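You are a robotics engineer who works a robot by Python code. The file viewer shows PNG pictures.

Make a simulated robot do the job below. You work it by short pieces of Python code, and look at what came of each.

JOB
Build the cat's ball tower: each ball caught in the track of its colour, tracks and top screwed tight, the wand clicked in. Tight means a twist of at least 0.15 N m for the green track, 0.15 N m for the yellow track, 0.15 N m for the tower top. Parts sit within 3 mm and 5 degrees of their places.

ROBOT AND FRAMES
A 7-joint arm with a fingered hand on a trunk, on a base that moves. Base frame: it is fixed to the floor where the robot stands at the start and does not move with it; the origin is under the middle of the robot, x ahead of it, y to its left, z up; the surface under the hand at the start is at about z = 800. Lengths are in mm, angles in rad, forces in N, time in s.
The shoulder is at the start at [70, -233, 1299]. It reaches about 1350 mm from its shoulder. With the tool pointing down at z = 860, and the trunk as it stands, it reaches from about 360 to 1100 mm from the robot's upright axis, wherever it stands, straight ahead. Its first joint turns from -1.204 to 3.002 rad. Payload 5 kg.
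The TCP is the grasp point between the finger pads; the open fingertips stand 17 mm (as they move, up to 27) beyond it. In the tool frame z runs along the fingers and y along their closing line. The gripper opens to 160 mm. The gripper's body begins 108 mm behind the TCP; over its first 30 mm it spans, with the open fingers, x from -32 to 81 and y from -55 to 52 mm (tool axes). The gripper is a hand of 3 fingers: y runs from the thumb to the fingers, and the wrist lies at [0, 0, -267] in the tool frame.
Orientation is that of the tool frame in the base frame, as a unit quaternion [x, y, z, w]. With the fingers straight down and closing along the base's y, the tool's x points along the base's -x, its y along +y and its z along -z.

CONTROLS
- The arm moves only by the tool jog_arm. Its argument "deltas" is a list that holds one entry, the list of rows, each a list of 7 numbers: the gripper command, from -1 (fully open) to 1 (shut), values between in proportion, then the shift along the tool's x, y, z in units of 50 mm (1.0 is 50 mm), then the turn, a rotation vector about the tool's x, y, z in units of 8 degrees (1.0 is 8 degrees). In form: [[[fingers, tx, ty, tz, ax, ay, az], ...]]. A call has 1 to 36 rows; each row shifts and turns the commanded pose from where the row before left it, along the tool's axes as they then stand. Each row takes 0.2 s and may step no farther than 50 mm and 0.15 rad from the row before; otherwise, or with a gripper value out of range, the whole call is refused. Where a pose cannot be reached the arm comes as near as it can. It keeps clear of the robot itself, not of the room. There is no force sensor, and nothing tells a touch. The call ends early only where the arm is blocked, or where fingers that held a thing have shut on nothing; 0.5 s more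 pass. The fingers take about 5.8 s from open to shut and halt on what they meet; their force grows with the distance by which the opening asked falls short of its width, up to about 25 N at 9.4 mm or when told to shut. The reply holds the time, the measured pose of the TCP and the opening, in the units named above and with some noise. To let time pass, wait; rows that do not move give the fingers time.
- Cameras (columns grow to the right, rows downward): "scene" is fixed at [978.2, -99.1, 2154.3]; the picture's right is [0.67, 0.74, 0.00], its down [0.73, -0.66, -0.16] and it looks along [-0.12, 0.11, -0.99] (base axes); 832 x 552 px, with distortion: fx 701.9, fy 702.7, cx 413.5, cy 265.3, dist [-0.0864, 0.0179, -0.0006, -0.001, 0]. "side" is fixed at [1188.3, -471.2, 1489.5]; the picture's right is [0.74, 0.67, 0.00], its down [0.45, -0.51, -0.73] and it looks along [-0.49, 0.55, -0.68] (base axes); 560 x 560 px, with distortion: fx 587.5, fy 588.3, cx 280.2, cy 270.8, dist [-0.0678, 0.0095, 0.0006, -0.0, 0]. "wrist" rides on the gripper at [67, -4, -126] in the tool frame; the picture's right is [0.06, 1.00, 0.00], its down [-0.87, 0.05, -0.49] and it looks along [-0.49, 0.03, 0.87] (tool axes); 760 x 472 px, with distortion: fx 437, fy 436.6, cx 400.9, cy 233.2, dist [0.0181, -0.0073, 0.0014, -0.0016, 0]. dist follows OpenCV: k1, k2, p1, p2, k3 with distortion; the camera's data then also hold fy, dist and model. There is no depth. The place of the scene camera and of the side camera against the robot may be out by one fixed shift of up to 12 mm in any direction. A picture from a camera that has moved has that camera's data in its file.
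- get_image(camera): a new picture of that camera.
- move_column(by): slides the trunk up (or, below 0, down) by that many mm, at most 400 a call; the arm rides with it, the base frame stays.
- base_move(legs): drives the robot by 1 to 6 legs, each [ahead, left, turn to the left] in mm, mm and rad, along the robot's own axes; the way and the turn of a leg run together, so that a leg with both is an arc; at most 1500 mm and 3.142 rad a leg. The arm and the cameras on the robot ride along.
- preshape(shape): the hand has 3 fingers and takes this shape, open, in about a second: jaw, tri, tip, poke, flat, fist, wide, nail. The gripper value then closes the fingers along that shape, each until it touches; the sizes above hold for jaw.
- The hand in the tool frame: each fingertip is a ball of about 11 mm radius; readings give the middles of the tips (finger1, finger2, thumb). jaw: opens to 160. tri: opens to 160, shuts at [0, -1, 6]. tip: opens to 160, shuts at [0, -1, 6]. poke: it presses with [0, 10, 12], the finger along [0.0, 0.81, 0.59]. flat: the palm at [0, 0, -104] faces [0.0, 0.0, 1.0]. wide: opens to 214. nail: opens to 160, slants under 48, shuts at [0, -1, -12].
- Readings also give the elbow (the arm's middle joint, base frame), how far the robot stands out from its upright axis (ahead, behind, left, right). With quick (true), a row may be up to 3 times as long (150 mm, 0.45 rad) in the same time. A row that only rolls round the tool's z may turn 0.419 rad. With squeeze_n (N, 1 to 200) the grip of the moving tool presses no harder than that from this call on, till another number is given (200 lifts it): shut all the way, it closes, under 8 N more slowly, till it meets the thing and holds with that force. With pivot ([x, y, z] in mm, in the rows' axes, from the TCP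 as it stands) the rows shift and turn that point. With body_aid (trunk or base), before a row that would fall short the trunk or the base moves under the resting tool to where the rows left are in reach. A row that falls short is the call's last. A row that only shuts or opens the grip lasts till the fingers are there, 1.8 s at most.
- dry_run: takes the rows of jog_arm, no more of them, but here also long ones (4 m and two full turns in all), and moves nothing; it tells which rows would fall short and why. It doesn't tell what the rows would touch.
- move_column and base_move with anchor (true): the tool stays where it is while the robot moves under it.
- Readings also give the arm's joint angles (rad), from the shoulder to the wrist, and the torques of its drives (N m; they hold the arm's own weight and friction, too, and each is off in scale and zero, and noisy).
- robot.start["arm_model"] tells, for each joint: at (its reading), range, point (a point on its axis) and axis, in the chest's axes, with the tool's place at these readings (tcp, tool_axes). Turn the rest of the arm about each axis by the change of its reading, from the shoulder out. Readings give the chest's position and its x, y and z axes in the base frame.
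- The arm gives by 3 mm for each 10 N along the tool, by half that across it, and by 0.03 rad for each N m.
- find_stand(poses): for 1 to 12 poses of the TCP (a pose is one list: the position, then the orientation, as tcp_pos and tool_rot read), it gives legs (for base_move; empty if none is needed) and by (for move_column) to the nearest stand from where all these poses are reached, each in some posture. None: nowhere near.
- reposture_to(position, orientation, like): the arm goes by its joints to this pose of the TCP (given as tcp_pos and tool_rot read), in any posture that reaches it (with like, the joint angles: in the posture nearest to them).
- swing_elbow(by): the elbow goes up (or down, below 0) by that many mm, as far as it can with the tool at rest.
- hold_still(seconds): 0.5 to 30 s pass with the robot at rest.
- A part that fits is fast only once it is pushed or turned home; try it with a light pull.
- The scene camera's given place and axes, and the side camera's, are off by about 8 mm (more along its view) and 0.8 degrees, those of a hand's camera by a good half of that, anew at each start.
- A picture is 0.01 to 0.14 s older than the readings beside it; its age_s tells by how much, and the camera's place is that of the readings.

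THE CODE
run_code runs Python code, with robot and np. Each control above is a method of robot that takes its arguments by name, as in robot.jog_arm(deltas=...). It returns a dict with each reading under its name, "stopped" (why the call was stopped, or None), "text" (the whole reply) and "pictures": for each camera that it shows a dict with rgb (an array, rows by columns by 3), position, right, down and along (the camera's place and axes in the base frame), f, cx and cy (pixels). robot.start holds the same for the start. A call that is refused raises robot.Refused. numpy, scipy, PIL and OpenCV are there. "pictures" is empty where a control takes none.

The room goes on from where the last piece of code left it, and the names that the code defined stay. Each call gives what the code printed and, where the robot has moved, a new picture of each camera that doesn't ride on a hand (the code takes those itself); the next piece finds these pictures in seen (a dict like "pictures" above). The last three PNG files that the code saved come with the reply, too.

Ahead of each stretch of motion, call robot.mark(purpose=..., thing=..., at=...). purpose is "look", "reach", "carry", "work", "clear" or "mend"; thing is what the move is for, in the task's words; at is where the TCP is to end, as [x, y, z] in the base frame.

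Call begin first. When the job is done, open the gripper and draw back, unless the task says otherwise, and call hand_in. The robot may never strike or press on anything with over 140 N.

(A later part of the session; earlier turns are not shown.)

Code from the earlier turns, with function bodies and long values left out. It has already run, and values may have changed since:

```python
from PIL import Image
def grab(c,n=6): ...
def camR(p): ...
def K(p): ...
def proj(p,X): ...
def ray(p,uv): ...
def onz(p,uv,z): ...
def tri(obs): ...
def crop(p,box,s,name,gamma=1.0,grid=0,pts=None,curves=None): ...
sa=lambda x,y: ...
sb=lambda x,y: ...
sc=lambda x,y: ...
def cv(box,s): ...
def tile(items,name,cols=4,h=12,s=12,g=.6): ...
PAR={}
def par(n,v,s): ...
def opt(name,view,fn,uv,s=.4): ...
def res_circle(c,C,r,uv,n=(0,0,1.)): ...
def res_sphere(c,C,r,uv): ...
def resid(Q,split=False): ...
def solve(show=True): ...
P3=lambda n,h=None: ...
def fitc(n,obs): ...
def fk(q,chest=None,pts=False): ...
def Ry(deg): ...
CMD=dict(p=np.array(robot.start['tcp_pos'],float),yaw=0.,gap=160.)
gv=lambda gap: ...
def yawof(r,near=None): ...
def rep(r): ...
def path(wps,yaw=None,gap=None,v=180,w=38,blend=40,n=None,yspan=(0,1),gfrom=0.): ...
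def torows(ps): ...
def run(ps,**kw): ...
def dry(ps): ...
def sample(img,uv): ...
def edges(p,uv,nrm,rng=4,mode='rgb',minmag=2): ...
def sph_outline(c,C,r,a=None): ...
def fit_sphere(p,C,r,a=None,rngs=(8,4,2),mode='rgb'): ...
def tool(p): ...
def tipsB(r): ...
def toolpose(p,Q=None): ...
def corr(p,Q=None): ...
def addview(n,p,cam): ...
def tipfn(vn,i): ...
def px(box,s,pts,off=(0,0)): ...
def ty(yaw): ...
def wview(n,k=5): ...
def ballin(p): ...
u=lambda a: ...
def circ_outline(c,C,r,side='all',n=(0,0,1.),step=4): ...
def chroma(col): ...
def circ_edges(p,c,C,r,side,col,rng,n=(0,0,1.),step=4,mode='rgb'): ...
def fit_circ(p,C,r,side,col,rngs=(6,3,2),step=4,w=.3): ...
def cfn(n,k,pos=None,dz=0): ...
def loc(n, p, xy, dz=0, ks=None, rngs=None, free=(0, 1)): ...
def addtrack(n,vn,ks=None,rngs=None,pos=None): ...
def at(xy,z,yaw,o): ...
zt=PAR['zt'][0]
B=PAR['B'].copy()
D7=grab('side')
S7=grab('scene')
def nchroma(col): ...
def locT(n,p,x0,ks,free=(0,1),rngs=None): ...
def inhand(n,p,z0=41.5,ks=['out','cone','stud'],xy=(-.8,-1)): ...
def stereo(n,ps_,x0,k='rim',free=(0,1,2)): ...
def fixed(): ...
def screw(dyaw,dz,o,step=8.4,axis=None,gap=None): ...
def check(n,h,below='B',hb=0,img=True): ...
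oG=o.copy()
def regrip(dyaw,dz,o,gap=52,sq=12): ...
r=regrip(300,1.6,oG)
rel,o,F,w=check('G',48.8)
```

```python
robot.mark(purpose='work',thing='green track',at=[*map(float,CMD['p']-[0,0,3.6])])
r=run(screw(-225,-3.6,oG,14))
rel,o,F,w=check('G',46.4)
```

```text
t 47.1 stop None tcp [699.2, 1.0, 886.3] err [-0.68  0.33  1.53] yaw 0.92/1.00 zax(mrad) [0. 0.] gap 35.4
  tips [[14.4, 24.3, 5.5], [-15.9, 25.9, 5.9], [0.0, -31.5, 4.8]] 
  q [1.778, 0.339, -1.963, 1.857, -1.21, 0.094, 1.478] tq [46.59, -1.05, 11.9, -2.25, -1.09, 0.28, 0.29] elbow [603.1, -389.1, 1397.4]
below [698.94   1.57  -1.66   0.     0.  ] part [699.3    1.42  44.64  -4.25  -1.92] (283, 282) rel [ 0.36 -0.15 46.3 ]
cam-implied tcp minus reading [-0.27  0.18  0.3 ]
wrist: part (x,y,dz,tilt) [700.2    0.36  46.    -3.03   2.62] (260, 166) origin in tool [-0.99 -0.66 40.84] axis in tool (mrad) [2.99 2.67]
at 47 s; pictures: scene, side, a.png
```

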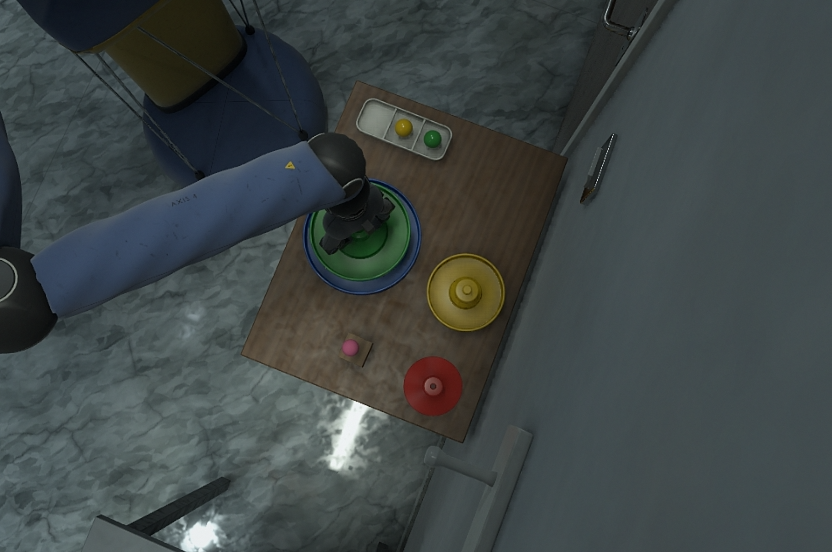

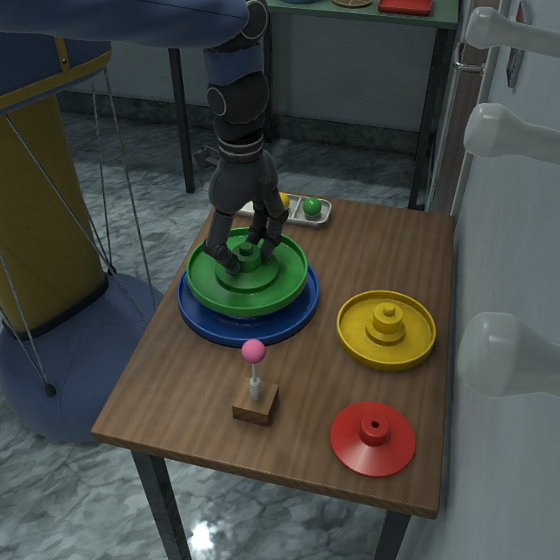

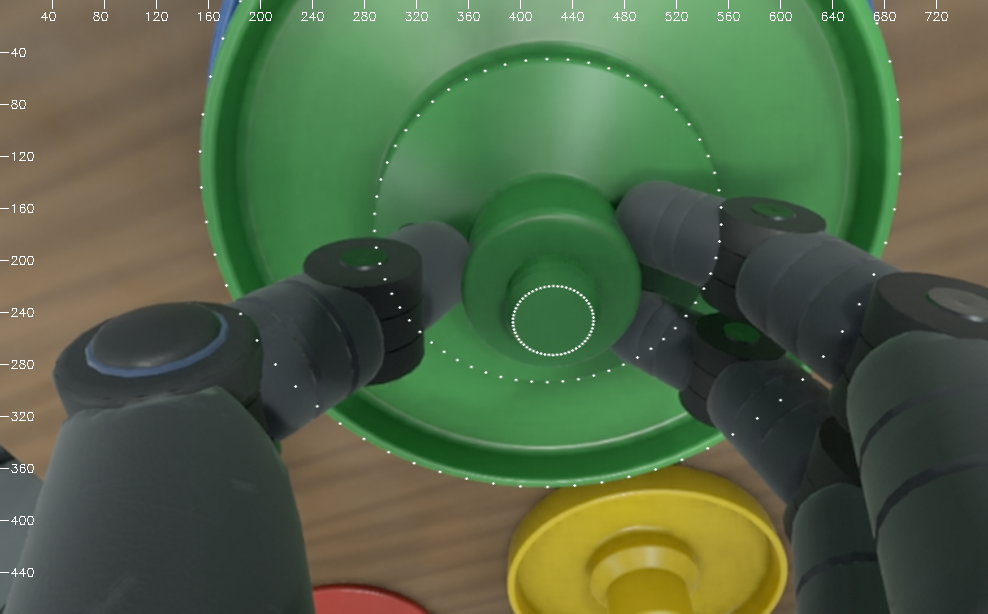

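```python
r=run(screw(-25,-.8,oG,6))
rel,o,F,w=check('G',46.1)
```

```text
t 48.5 stop None tcp [697.7, 3.1, 886.2] err [-2.63  2.14  2.23] yaw -23.32/-24.00 zax(mrad) [-0.75  6.28] gap 34.8
  tips [[14.1, 22.0, 6.3], [-15.9, 25.9, 5.9], [0.0, -31.5, 4.8]] 
  q [1.77, 0.344, -1.951, 1.855, -1.216, 0.091, 1.901] tq [48.51, -0.78, 13.63, -5.06, -0.16, -1.37, 0.76] elbow [604.0, -387.7, 1392.6]
below [699.6    1.13  -1.73   0.     0.  ] part [700.06   0.87  44.69  -4.59  -2.34] (294, 292) rel [ 0.46 -0.26 46.42]
cam-implied tcp minus reading [ 0.18 -0.21 -0.19]
wrist: part (x,y,dz,tilt) [697.26   1.48  46.18 -43.29  10.88] (207, 142) origin in tool [-0.36 -1.88 40.55] axis in tool (mrad) [47.23 -1.66]
at 49 s; pictures: scene, side, a.png
```

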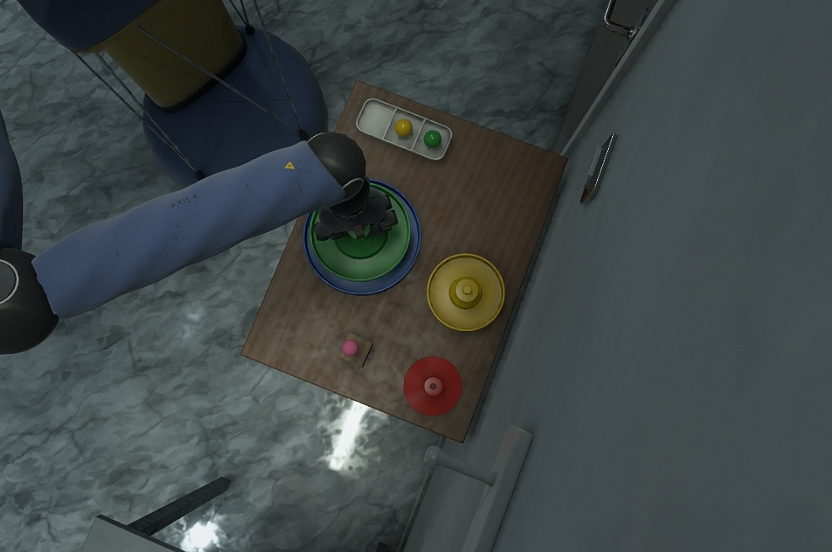

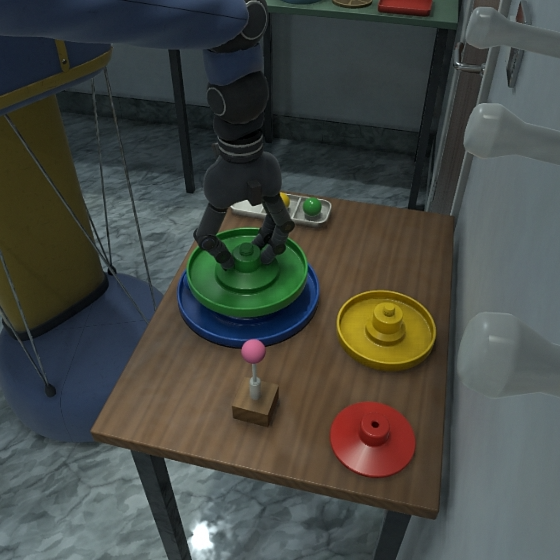

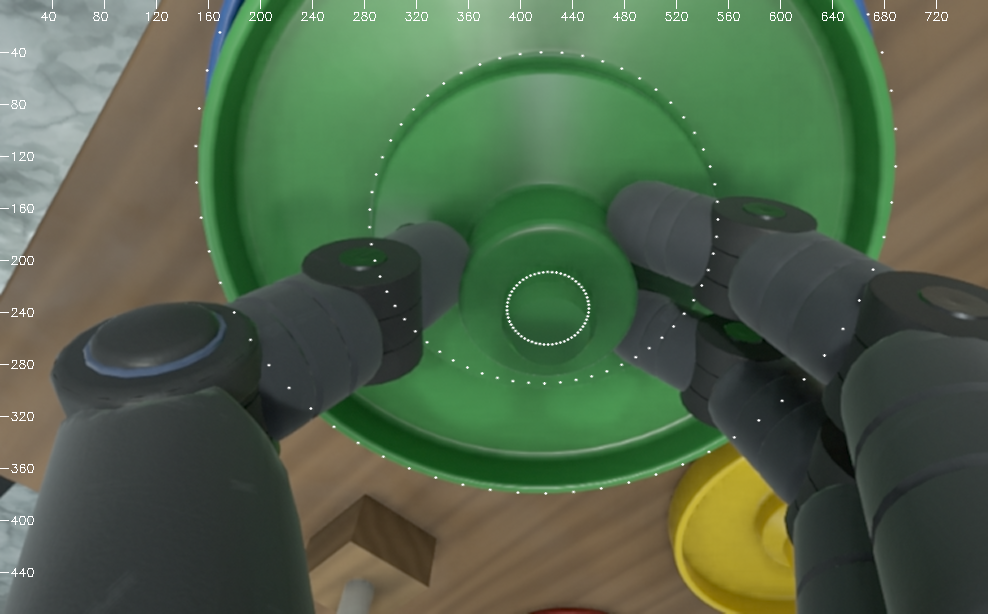

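```python
robot.mark(purpose='clear',thing='green track',at=[*map(float,CMD['p'][:2]),955.])
r=run([(CMD['p'].copy(),CMD['yaw'],48.)])
def findball(n,F,xy):
    obs=[]
    for p in F:
        C,e=fit_sphere(p,np.r_[xy,zt+PAR['hb'][0]],17.5,rngs=(3,2)); print(n,p['cam'],onz(corr(p),proj(corr(p),C),zt+PAR['hb'][0])[0],len(e))
findball('gb',F,PAR['gb']); print(PAR['gb'])
g=at(PAR['gb'],zt+PAR['hb'][0],27,[0,.8,8.5])
robot.mark(purpose='reach',thing='green ball',at=[*map(float,g)])
r=run(path([[*CMD['p'][:2],960],[*g[:2],950],[*g[:2],872]],yaw=27,gap=48,v=140,blend=[25,60],yspan=(.12,.85)))
W9=wview('W9'); C,e=fit_sphere(W9,P3('gb','hb')(PAR),17.6); print(C,len(e),onz(corr(W9),proj(corr(W9),C),zt+PAR['hb'][0]))
crop(W9,(0,0,760,472),1.3,'a.png',.7,40,curves=[e])
```

```text
t 49.7 stop None tcp [700.1, 1.1, 885.2] err [-0.23  0.14  1.23] yaw -23.90/-24.00 zax(mrad) [1.24 5.87] gap 49.1
  tips [[15.1, 35.9, 5.5], [-14.3, 35.0, 6.9], [0.4, -36.0, 5.0]] 
  q [1.77, 0.344, -1.951, 1.855, -1.216, 0.089, 1.906] tq [47.0, -3.71, 15.5, -2.44, 0.51, -0.24, 0.25] elbow [599.4, -389.5, 1388.9]
gb side [643.72 232.31 822.98] 51
gb scene [644.71 231.49 822.98] 60
[644.55 231.71]
t 53.5 stop None tcp [645.1, 231.4, 872.8] err [-0.52  0.8   0.8 ] yaw 26.71/27.00 zax(mrad) [-0.92  3.89] gap 48.8
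  tips [[15.1, 35.9, 5.5], [-14.3, 35.0, 6.9], [0.4, -36.0, 5.0]] 
  q [1.799, -0.068, -1.986, 1.677, -1.117, 0.176, 1.274] tq [47.19, 2.53, 14.3, -3.57, 0.46, -0.23, 0.24] elbow [619.9, -160.6, 1409.4]
cam-implied tcp minus reading [0.29 1.16 0.78]
[645.42 230.91 823.17] 42 [[645.48 230.95 822.98]]
at 53 s; pictures: scene, side, a.png
```

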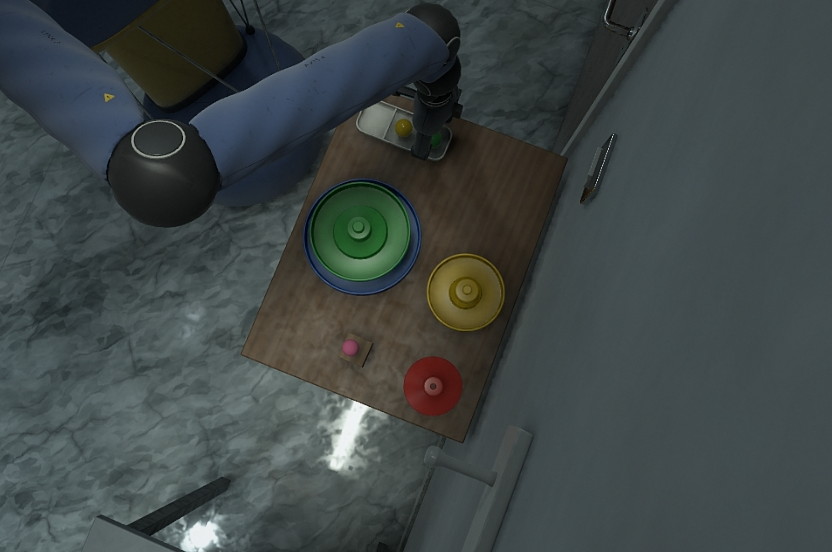

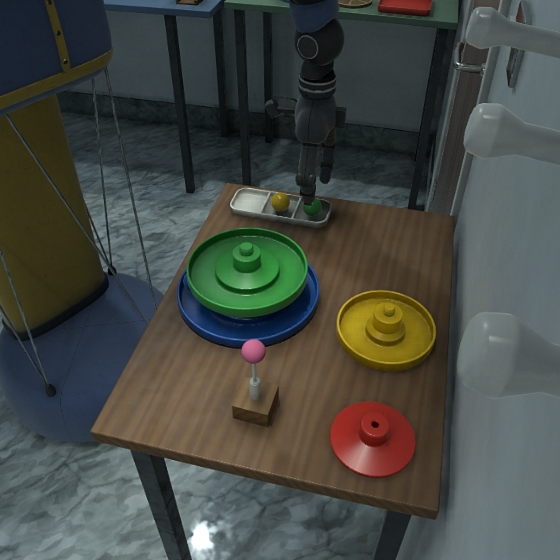

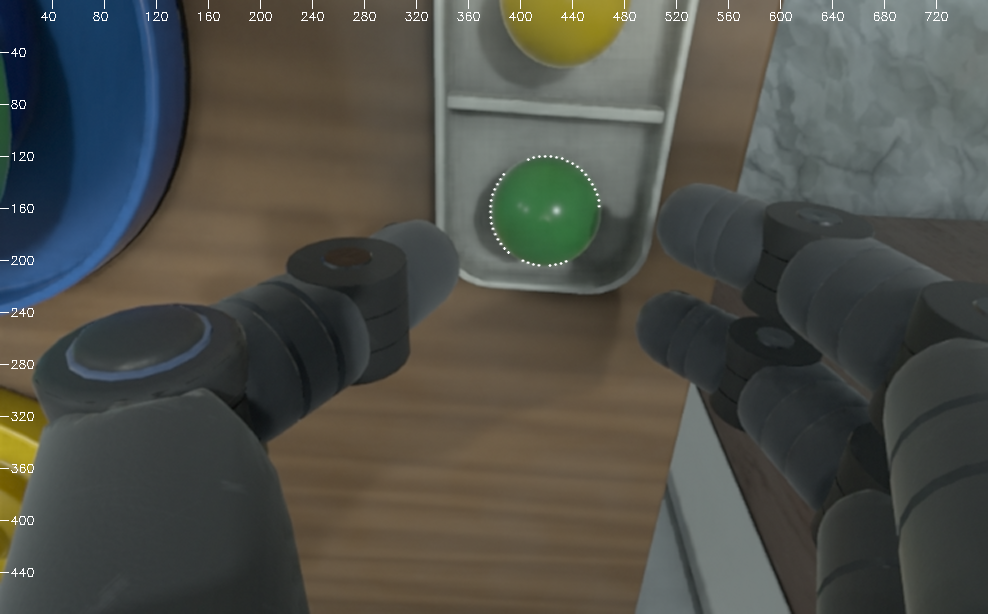

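```python
g=at([645,231.4],zt+PAR['hb'][0],27,[0,.8,8.8])
ps=path([g],gap=41,v=70); ps+=[(ps[-1][0],27,0.)]
r=run(ps,squeeze_n=8)
w=wview('Wt'); print(ballin(w)); crop(w,(0,0,760,472),1.3,'a.png',.7,40)
F=fixed(); SB=np.array([1.05,-.9]); xb=stereo('B',F,[*B,-1.5,0,0])[0]; print(xb,stereo('G',F,[*B,45,0,0],free=range(5))); B=xb[:2]+SB
```

```text
t 56.3 stop None tcp [646.1, 229.6, 834.0] err [ 0.04 -0.69  3.32] yaw 27.18/27.00 zax(mrad) [-0.47  1.94] gap 27.3
  tips [[15.0, 21.6, 5.9], [-14.3, 22.6, 5.6], [-0.3, -26.2, 4.9]] 
  q [1.759, -0.082, -2.028, 1.656, -1.084, 0.143, 1.257] tq [43.37, 0.75, 13.18, -2.24, 1.03, -0.05, 0.28] elbow [619.3, -152.9, 1387.9]
cam-implied tcp minus reading [-0.21  1.19 -1.06]
(array([0.28, 0.81, 9.65]), array([645.48, 230.21, 824.35]))
[699.65   1.12  -1.69   0.     0.  ] (array([699.94,   0.58,  45.08,  -0.42,   3.58]), (360, 340))
at 61 s; pictures: scene, side, a.png
```

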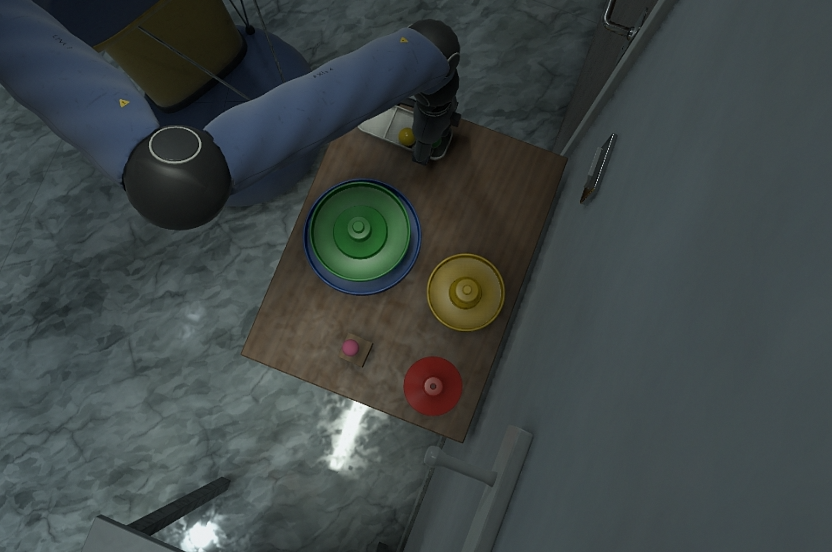

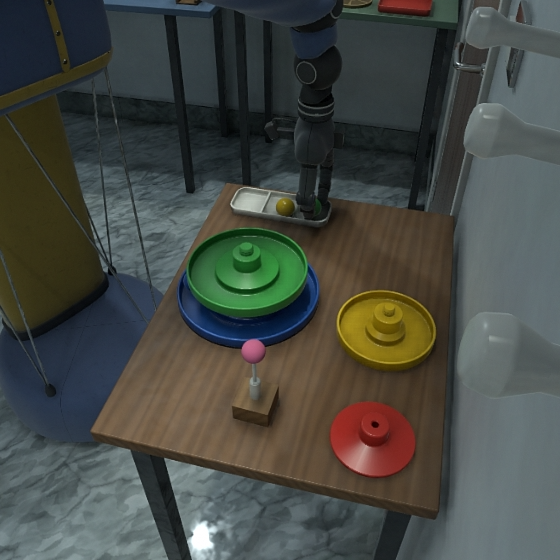

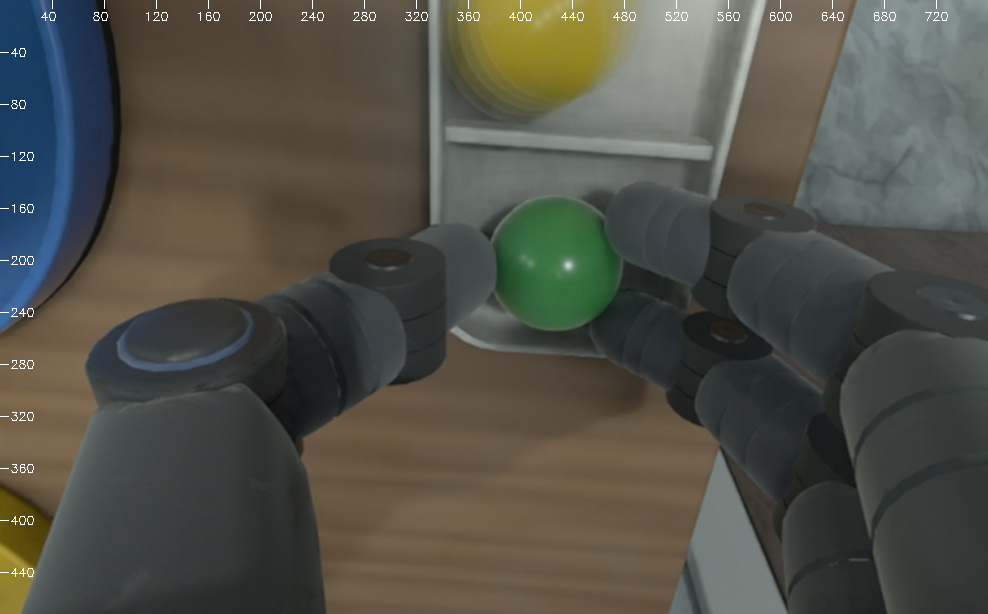

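```python
ob=[.4,.8,9.3]; zG=zt+46.4
g=at(B+70*u(15),zG+23.7,27,ob)
robot.mark(purpose='carry',thing='green ball',at=[*map(float,g)])
r=run(path([[*CMD['p'][:2],930],[*g[:2],930],g+[0,0,9]],v=140,blend=[50,35]))
w=wview('Wt'); print(ballin(w)); x,cur,q=locT('G',w,[*B,46.4,0,0],['out','cone']); print(x,q,B)
T=tipsB(r); print(np.linalg.norm(T[:,:2]-x[:2],axis=1),T[:,2]-zG, np.linalg.norm(np.array(r['tcp_pos'])[:2]-x[:2]))
crop(w,(0,0,760,472),1.5,'a.png',.7,40,curves=cur)
F=fixed()
Image.fromarray(np.vstack([np.hstack([crop(p,(220,175,340,235),6,None,.7,20) for p in [D7,F[0]]]),np.hstack([crop(p,(345,90,465,170),6,None,.7,20) for p in [S7,F[1]]])])).save('b.png')
```

```text
t 64.4 stop None tcp [769.1, 17.6, 887.5] err [-0.64  0.2   0.74] yaw 27.07/27.00 zax(mrad) [0. 0.] gap 26.6
  tips [[15.0, 21.6, 5.9], [-14.3, 22.6, 5.6], [-0.3, -26.2, 4.9]] 
  q [1.855, 0.241, -2.105, 1.682, -1.08, 0.218, 0.949] tq [51.66, -2.33, 14.75, -3.57, 0.43, -0.17, 0.34] elbow [606.3, -335.6, 1434.3]
cam-implied tcp minus reading [-0.5  -0.16 -0.1 ]
(array([ 0.84,  1.15, 10.93]), array([767.83,  18.24, 876.57]))
[700.29  -0.27  46.4    0.     0.  ] (122, 66) [700.7    0.22]
[54.75 84.01 81.17] [35.74 36.04 36.74] 71.08972243207856
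at 64 s; pictures: scene, side, a.png, b.png
```

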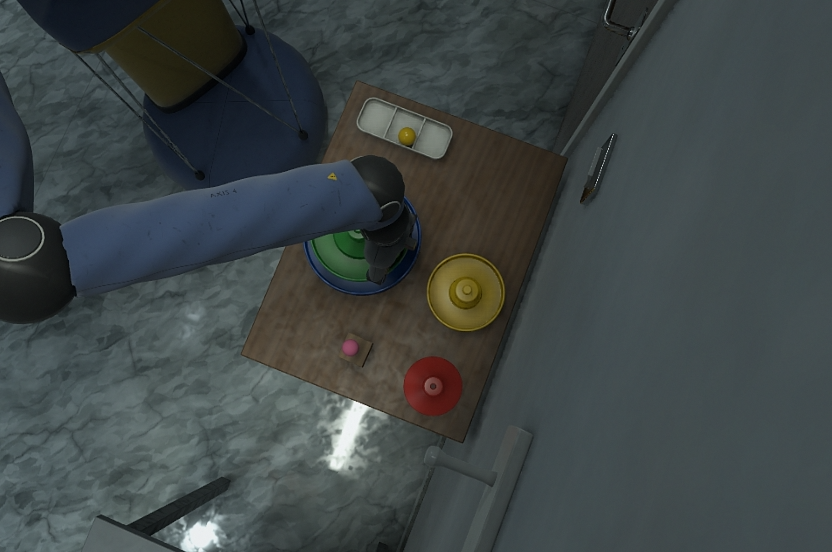

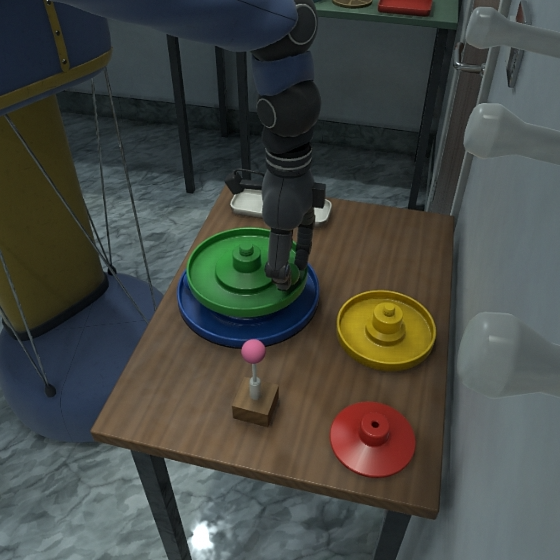

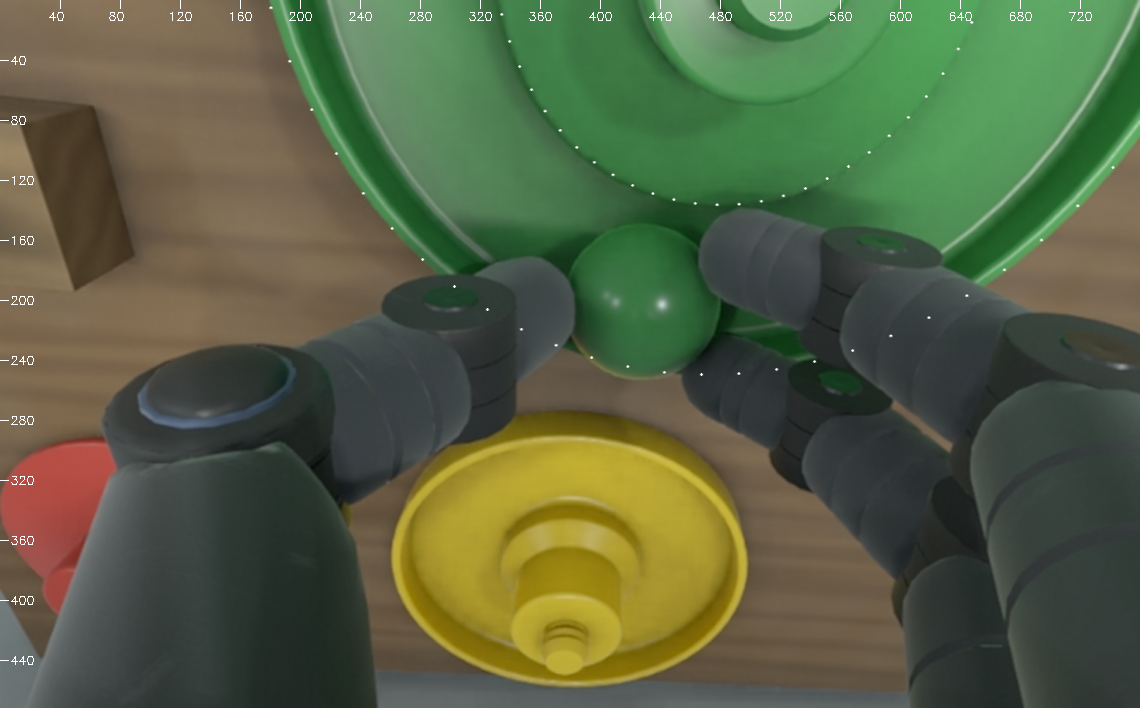

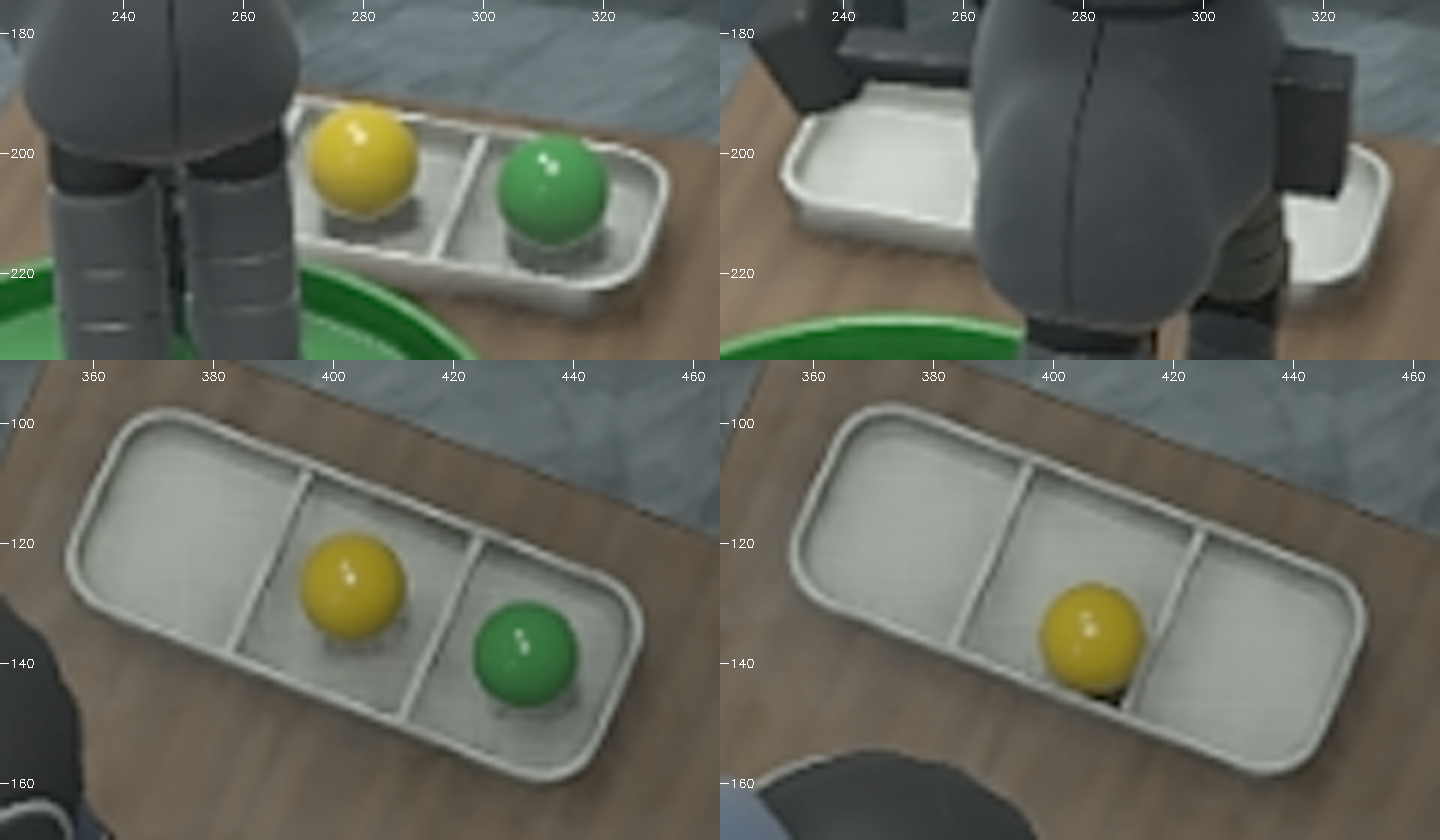

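```python
print(locT('Y',w,[*PAR['Y'],0,0,0],['out','stud'])[::2],stereo('Y',F,[*PAR['Y'],0,0,0]),PAR['Y'])
g=CMD['p']+[0,0,-7.5]
ps=path([g],n=3); ps+=[(ps[-1][0],27,34.)]
r=run(ps)
oH=[-.8,-.8,41.2]
g=at(PAR['Y'],zt,27,oH)
robot.mark(purpose='reach',thing='yellow track',at=[*map(float,g)])
r=run(path([[*CMD['p'][:2],945],[*g[:2],940],[*g[:2],884]],gap=54,v=120,blend=[28,45],gfrom=.05))
w=wview('Wt'); F=fixed(); xs=stereo('Y',F,[*PAR['Y'],0,0,0]); print(xs)
x,cur,q=locT('Y',w,[*PAR['Y'],0,0,0],['out','stud']); print(x,q)
crop(w,(0,0,760,472),1.5,'a.png',.7,40,curves=cur)
```

```text
(array([914.38,  78.75,   0.  ,   0.  ,   0.  ]), (168, 117)) (array([914.39,  80.63,  -1.28,   0.  ,   0.  ]), (349, 345)) [915.42  79.81]
t 66.1 stop None tcp [769.1, 17.5, 879.1] err [-0.64  0.1  -0.16] yaw 27.07/27.00 zax(mrad) [0. 0.] gap 32.7
  tips [[14.8, 26.8, 5.9], [-15.0, 26.9, 7.4], [1.0, -28.6, 4.3]] 
  q [1.845, 0.239, -2.107, 1.681, -1.079, 0.209, 0.948] tq [50.47, -2.64, 13.5, -4.19, 0.44, -0.18, 0.26] elbow [608.3, -337.6, 1432.0]
t 69.2 stop None tcp [914.7, 80.5, 883.6] err [-0.34  0.74 -0.4 ] yaw 27.18/27.00 zax(mrad) [0. 0.] gap 53.6
  tips [[15.3, 37.1, 5.8], [-15.5, 37.9, 6.9], [0.5, -39.4, 5.1]] 
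  q [1.798, 0.014, -2.175, 1.169, -1.087, 0.429, 0.721] tq [56.74, 0.21, 11.35, -7.5, 0.52, -0.16, 0.39] elbow [620.6, -210.1, 1405.4]
cam-implied tcp minus reading [-0.67  1.35  1.3 ]
(array([914.39,  80.84,  -1.36,   0.  ,   0.  ]), (223, 223))
[915.85  78.09   0.     0.     0.  ] (157, 42)
at 69 s; pictures: scene, side, a.png
```

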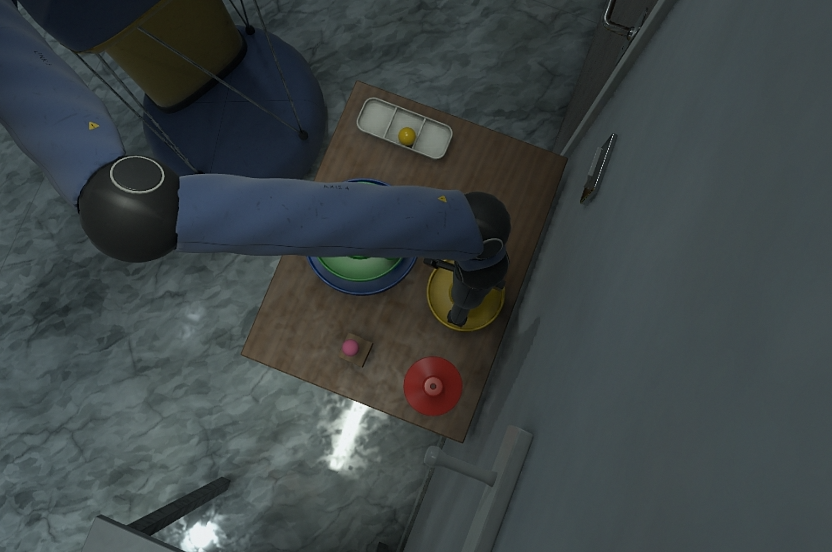

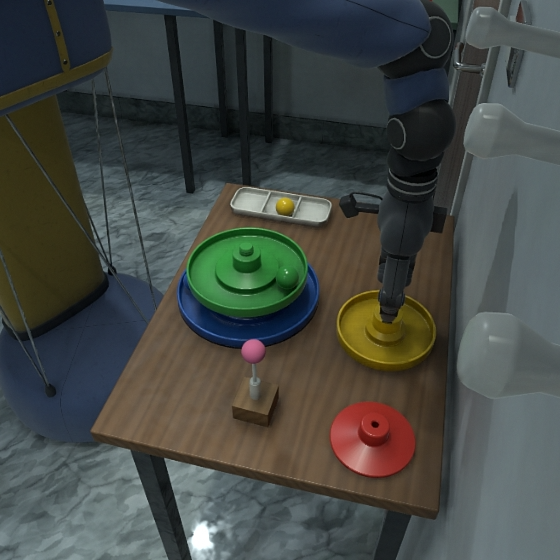

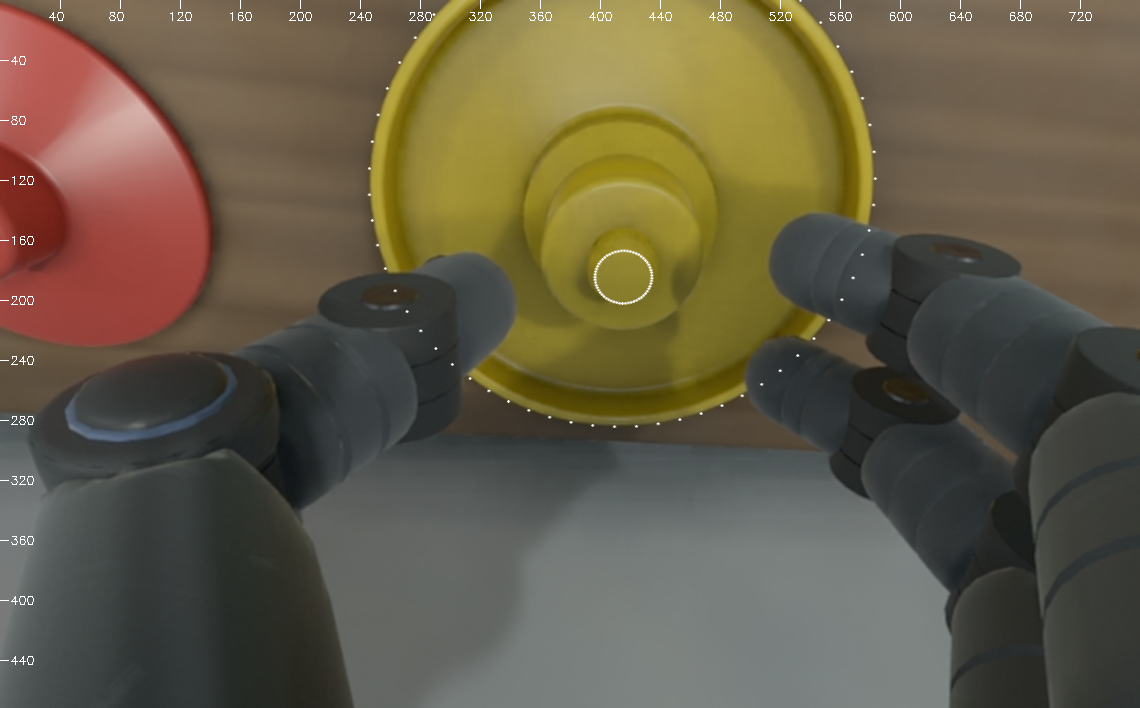

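```python
x,cur,q=locT('Y',w,[*x[:2],-1,0,0],['out','stud'],(0,1,2)); print(x,q)
def servo(w,P,yaw,o): return CMD['p']+(np.array(P)-tool(w)[0])-Ry(yaw)@np.array(o)
g2=servo(w,[*x[:2],zt+x[2]],27,oH); print(g,g2); g2[2]=(g[2]+g2[2])/2; assert np.linalg.norm(g2-g)<4
ps=path([[*g2[:2],868],g2],v=70,blend=10); ps+=[ps[-1],(ps[-1][0],27,0.)]
r=run(ps,squeeze_n=20)
w=wview('Wt'); x,o,nn,cur=inhand('Y',w,ks=['out','stud']); crop(w,(0,0,760,472),1.5,'a.png',.7,40,curves=cur)
```

```text
[916.36  78.3   -1.77   0.     0.  ] (160, 141)
[915.04  79.76 839.56] [915.62  77.91 839.29]
t 72.1 stop None tcp [914.8, 78.9, 840.1] err [-0.82  0.99  0.68] yaw 27.07/27.00 zax(mrad) [-0.47  1.94] gap 35.6
  tips [[16.4, 25.7, 6.0], [-15.4, 28.1, 5.4], [0.2, -29.5, 5.4]] 
  q [1.742, 0.009, -2.185, 1.143, -1.063, 0.394, 0.71] tq [56.86, 0.12, 11.38, -7.04, 0.56, -0.12, 0.4] elbow [622.8, -210.4, 1373.1]
cam-implied tcp minus reading [ 0.84  0.68 -0.06]
wrist: part (x,y,dz,tilt) [915.33  80.65  -0.3    2.78   3.68] (155, 153) origin in tool [-1.25  1.24 40.94] axis in tool (mrad) [-4.62  3.96]
at 72 s; pictures: scene, side, a.png
```

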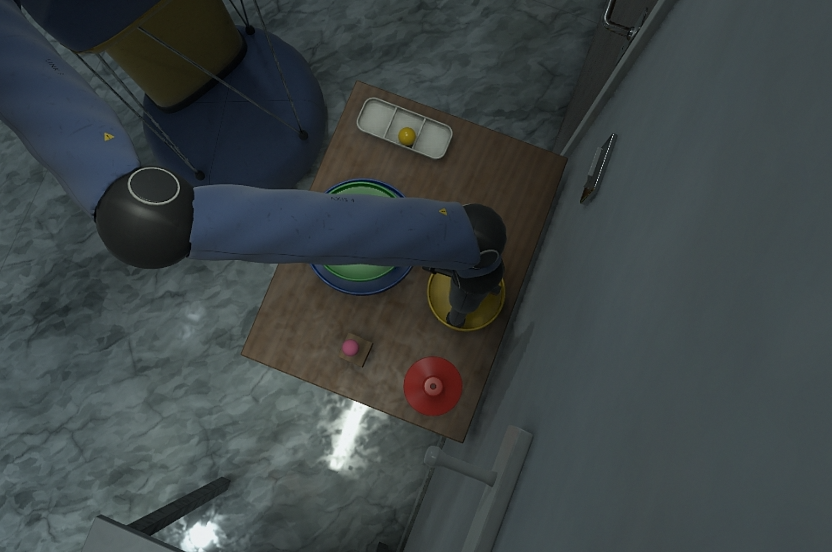

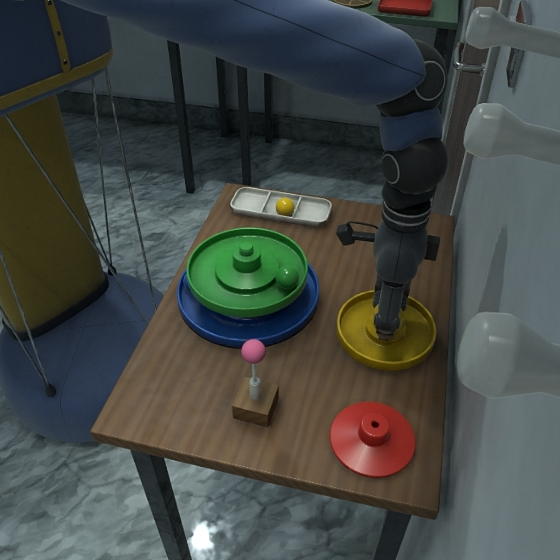

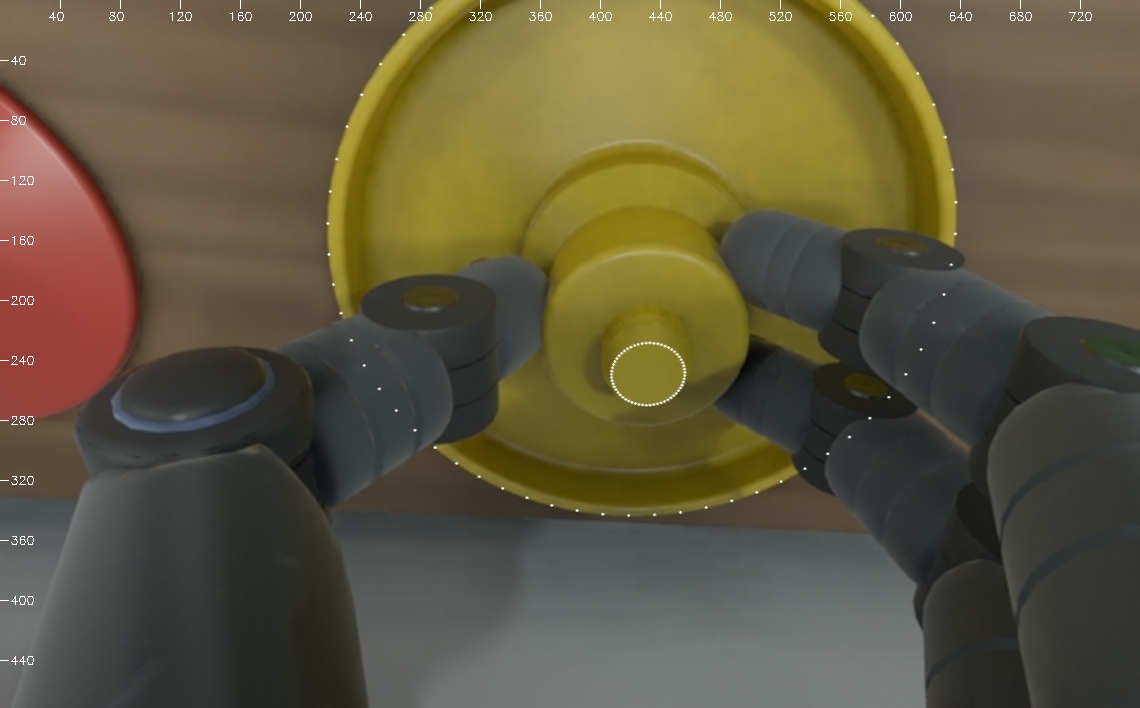

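```python
oY=o.copy(); Y0=232.
e=at(B+[0,-.5],zG+68,Y0,oY)
ps=path([[*CMD['p'][:2],985],[*e[:2],985],e],yaw=Y0,w=42,blend=[75,28],yspan=(.08,.99)); print(len(ps)); dry(ps)
robot.mark(purpose='carry',thing='yellow track',at=[*map(float,at(B,zG+52,Y0,oY))])
r=run(ps)
def check(n,h,below='B',hb=0,img=True,ks=['out','stud'],xy=(-1,0),k='rim',z0=41.5):
    F=fixed(); x0=stereo('B',F,[*(B-SB),-1.5,0,0])[0]; xb=stereo(below,F,[*(B-SB),hb-1.5,0,0])[0]; xg,q=stereo(n,F,[*(B-SB),h-1.5,0,0],k,free=range(5))
    print('base',x0,'below',xb,'part',xg,q,'rel',xg[:3]-xb[:3])
    w=wview('Wt'); x,o,nn,cur=inhand(n,w,z0,ks=ks,xy=xy)
    if img: crop(w,(0,0,760,472),1.3,'a.png',.7,40,curves=cur)
    return xg[:3]-xb[:3],o,F,w
rel,o,F,w=check('Y',46.4+68,'G',46.4,xy=oY[:2])
crop(F[0],(160,170,340,350),6,'b.png',.6,20)
```

```text
30
every row is in reach
fingertips at the last pose, as now bent (base frame): [[729.0, -3.0, 949.0], [712.0, -28.0, 949.0], [676.0, 20.0, 950.0]]
t 78.4 stop None tcp [700.3, 0.8, 953.7] err [-0.9  -0.27 -0.  ] yaw 231.95/232.00 zax(mrad) [-3.55  2.72] gap 35.5
  tips [[16.4, 25.7, 6.0], [-15.7, 26.9, 6.4], [-0.3, -29.0, 4.2]] 
  q [2.094, 0.229, -2.257, 1.906, -0.895, 0.312, -2.44] tq [47.25, -1.56, 12.08, -7.13, 0.31, -0.12, 0.42] elbow [560.1, -332.0, 1554.8]
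base [699.6    1.17  -1.78   0.     0.  ] below [699.92   0.95  44.46   0.     0.  ] part [700.15   1.41 112.87   6.89 -14.03] (242, 239) rel [ 0.23  0.46 68.41]
cam-implied tcp minus reading [0.26 1.7  0.89]
wrist: part (x,y,dz,tilt) [700.3   -0.7  113.32   7.24 -18.27] (158, 136) origin in tool [-1.17  1.11 40.92] axis in tool (mrad) [-9.97 12.49]
at 78 s; pictures: scene, side, a.png, b.png
```

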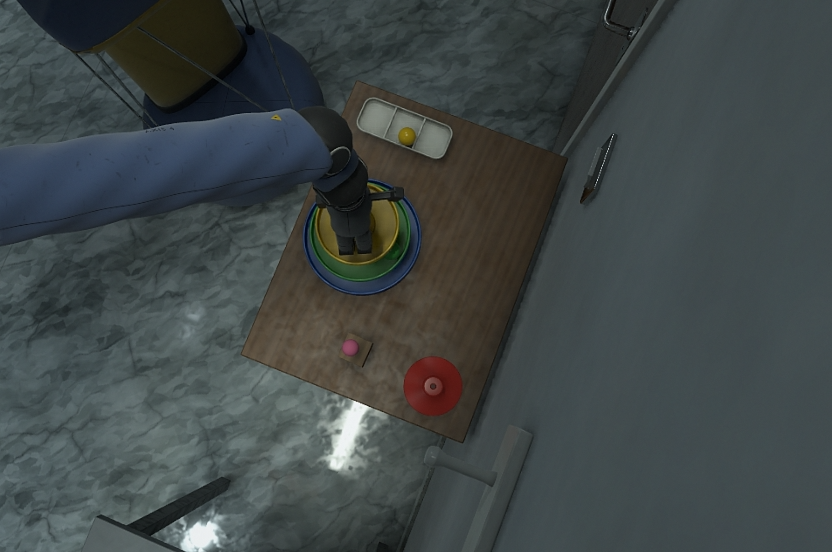

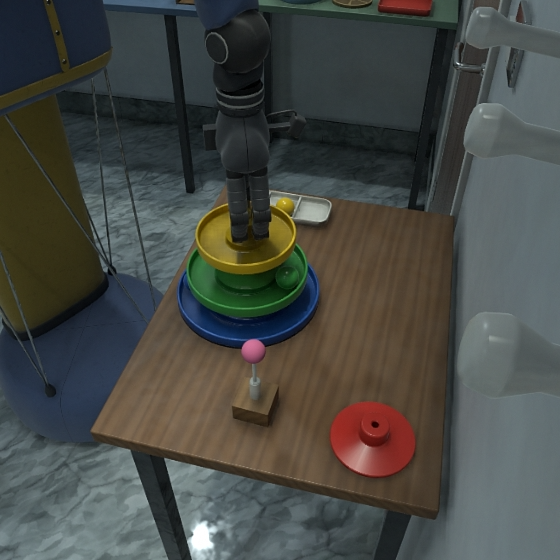

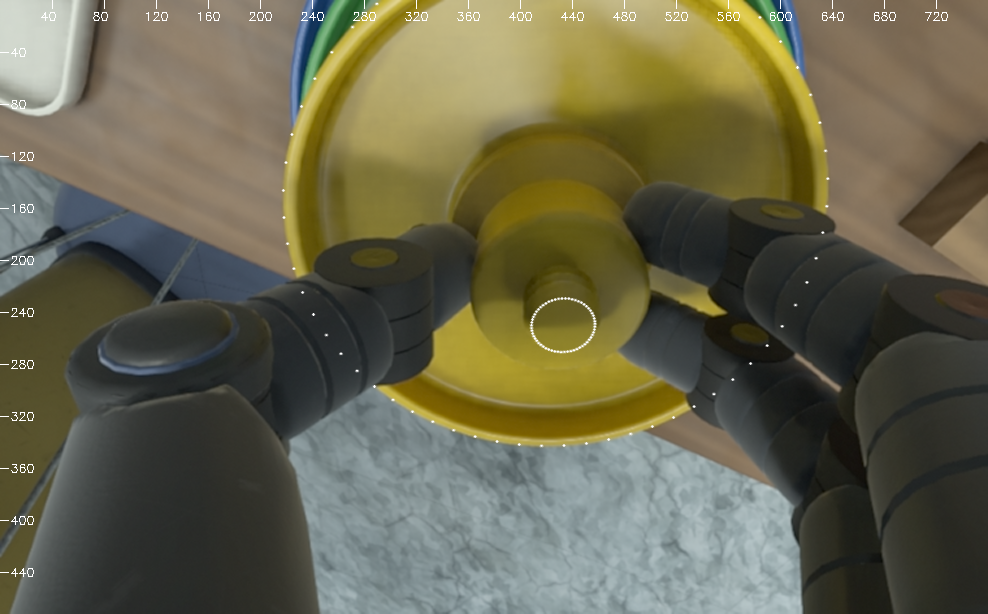

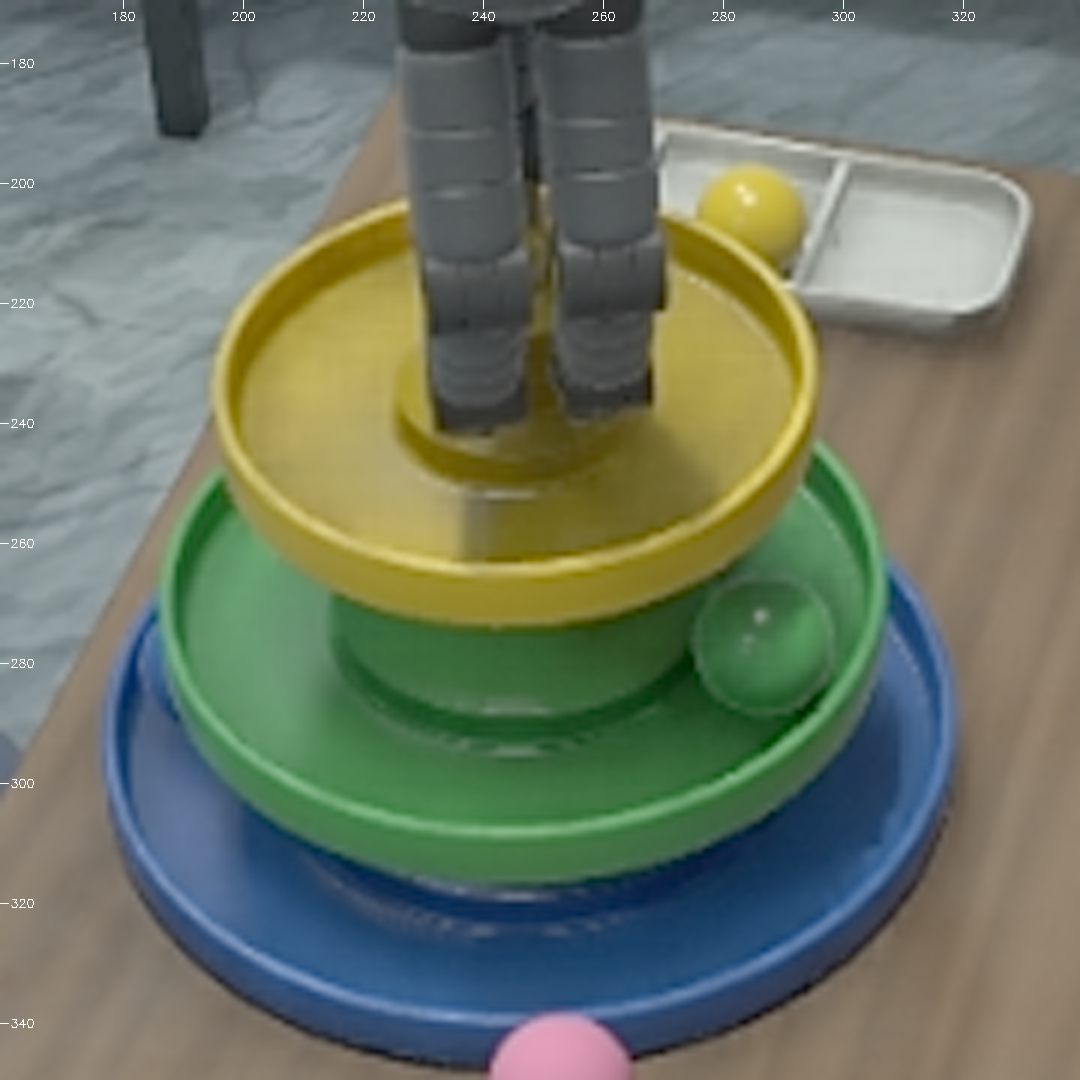

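```python
d=np.array([0,-.6]); p2=CMD['p']+[*d,51-rel[2]]
r=run(path([CMD['p']+[*d,-5],p2],v=24,blend=3))
rel,o,F,w=check('Y',46.4+52,'G',46.4,xy=oY[:2])
```

```text
t 80.1 stop None tcp [700.5, 1.8, 936.5] err [-0.7   1.33  0.21] yaw 231.85/232.00 zax(mrad) [0. 0.] gap 35.6
  tips [[16.4, 25.7, 6.0], [-15.7, 26.9, 6.4], [0.4, -29.9, 3.6]] 
  q [2.072, 0.223, -2.264, 1.902, -0.89, 0.288, -2.438] tq [42.99, -2.41, 11.3, -5.3, 0.74, 0.1, 0.32] elbow [569.1, -328.8, 1542.7]
base [699.49   1.11  -1.72   0.     0.  ] below [699.85   0.84  44.58   0.     0.  ] part [699.94   0.67  96.53  -4.17  -0.21] (233, 229) rel [ 0.09 -0.17 51.96]
cam-implied tcp minus reading [-1.29  0.03  1.1 ]
wrist: part (x,y,dz,tilt) [700.76  -0.1   96.39  -3.83  -2.83] (158, 136) origin in tool [-1.33  1.37 40.65] axis in tool (mrad) [-4.6  -1.27]
at 80 s; pictures: scene, side, a.png
```

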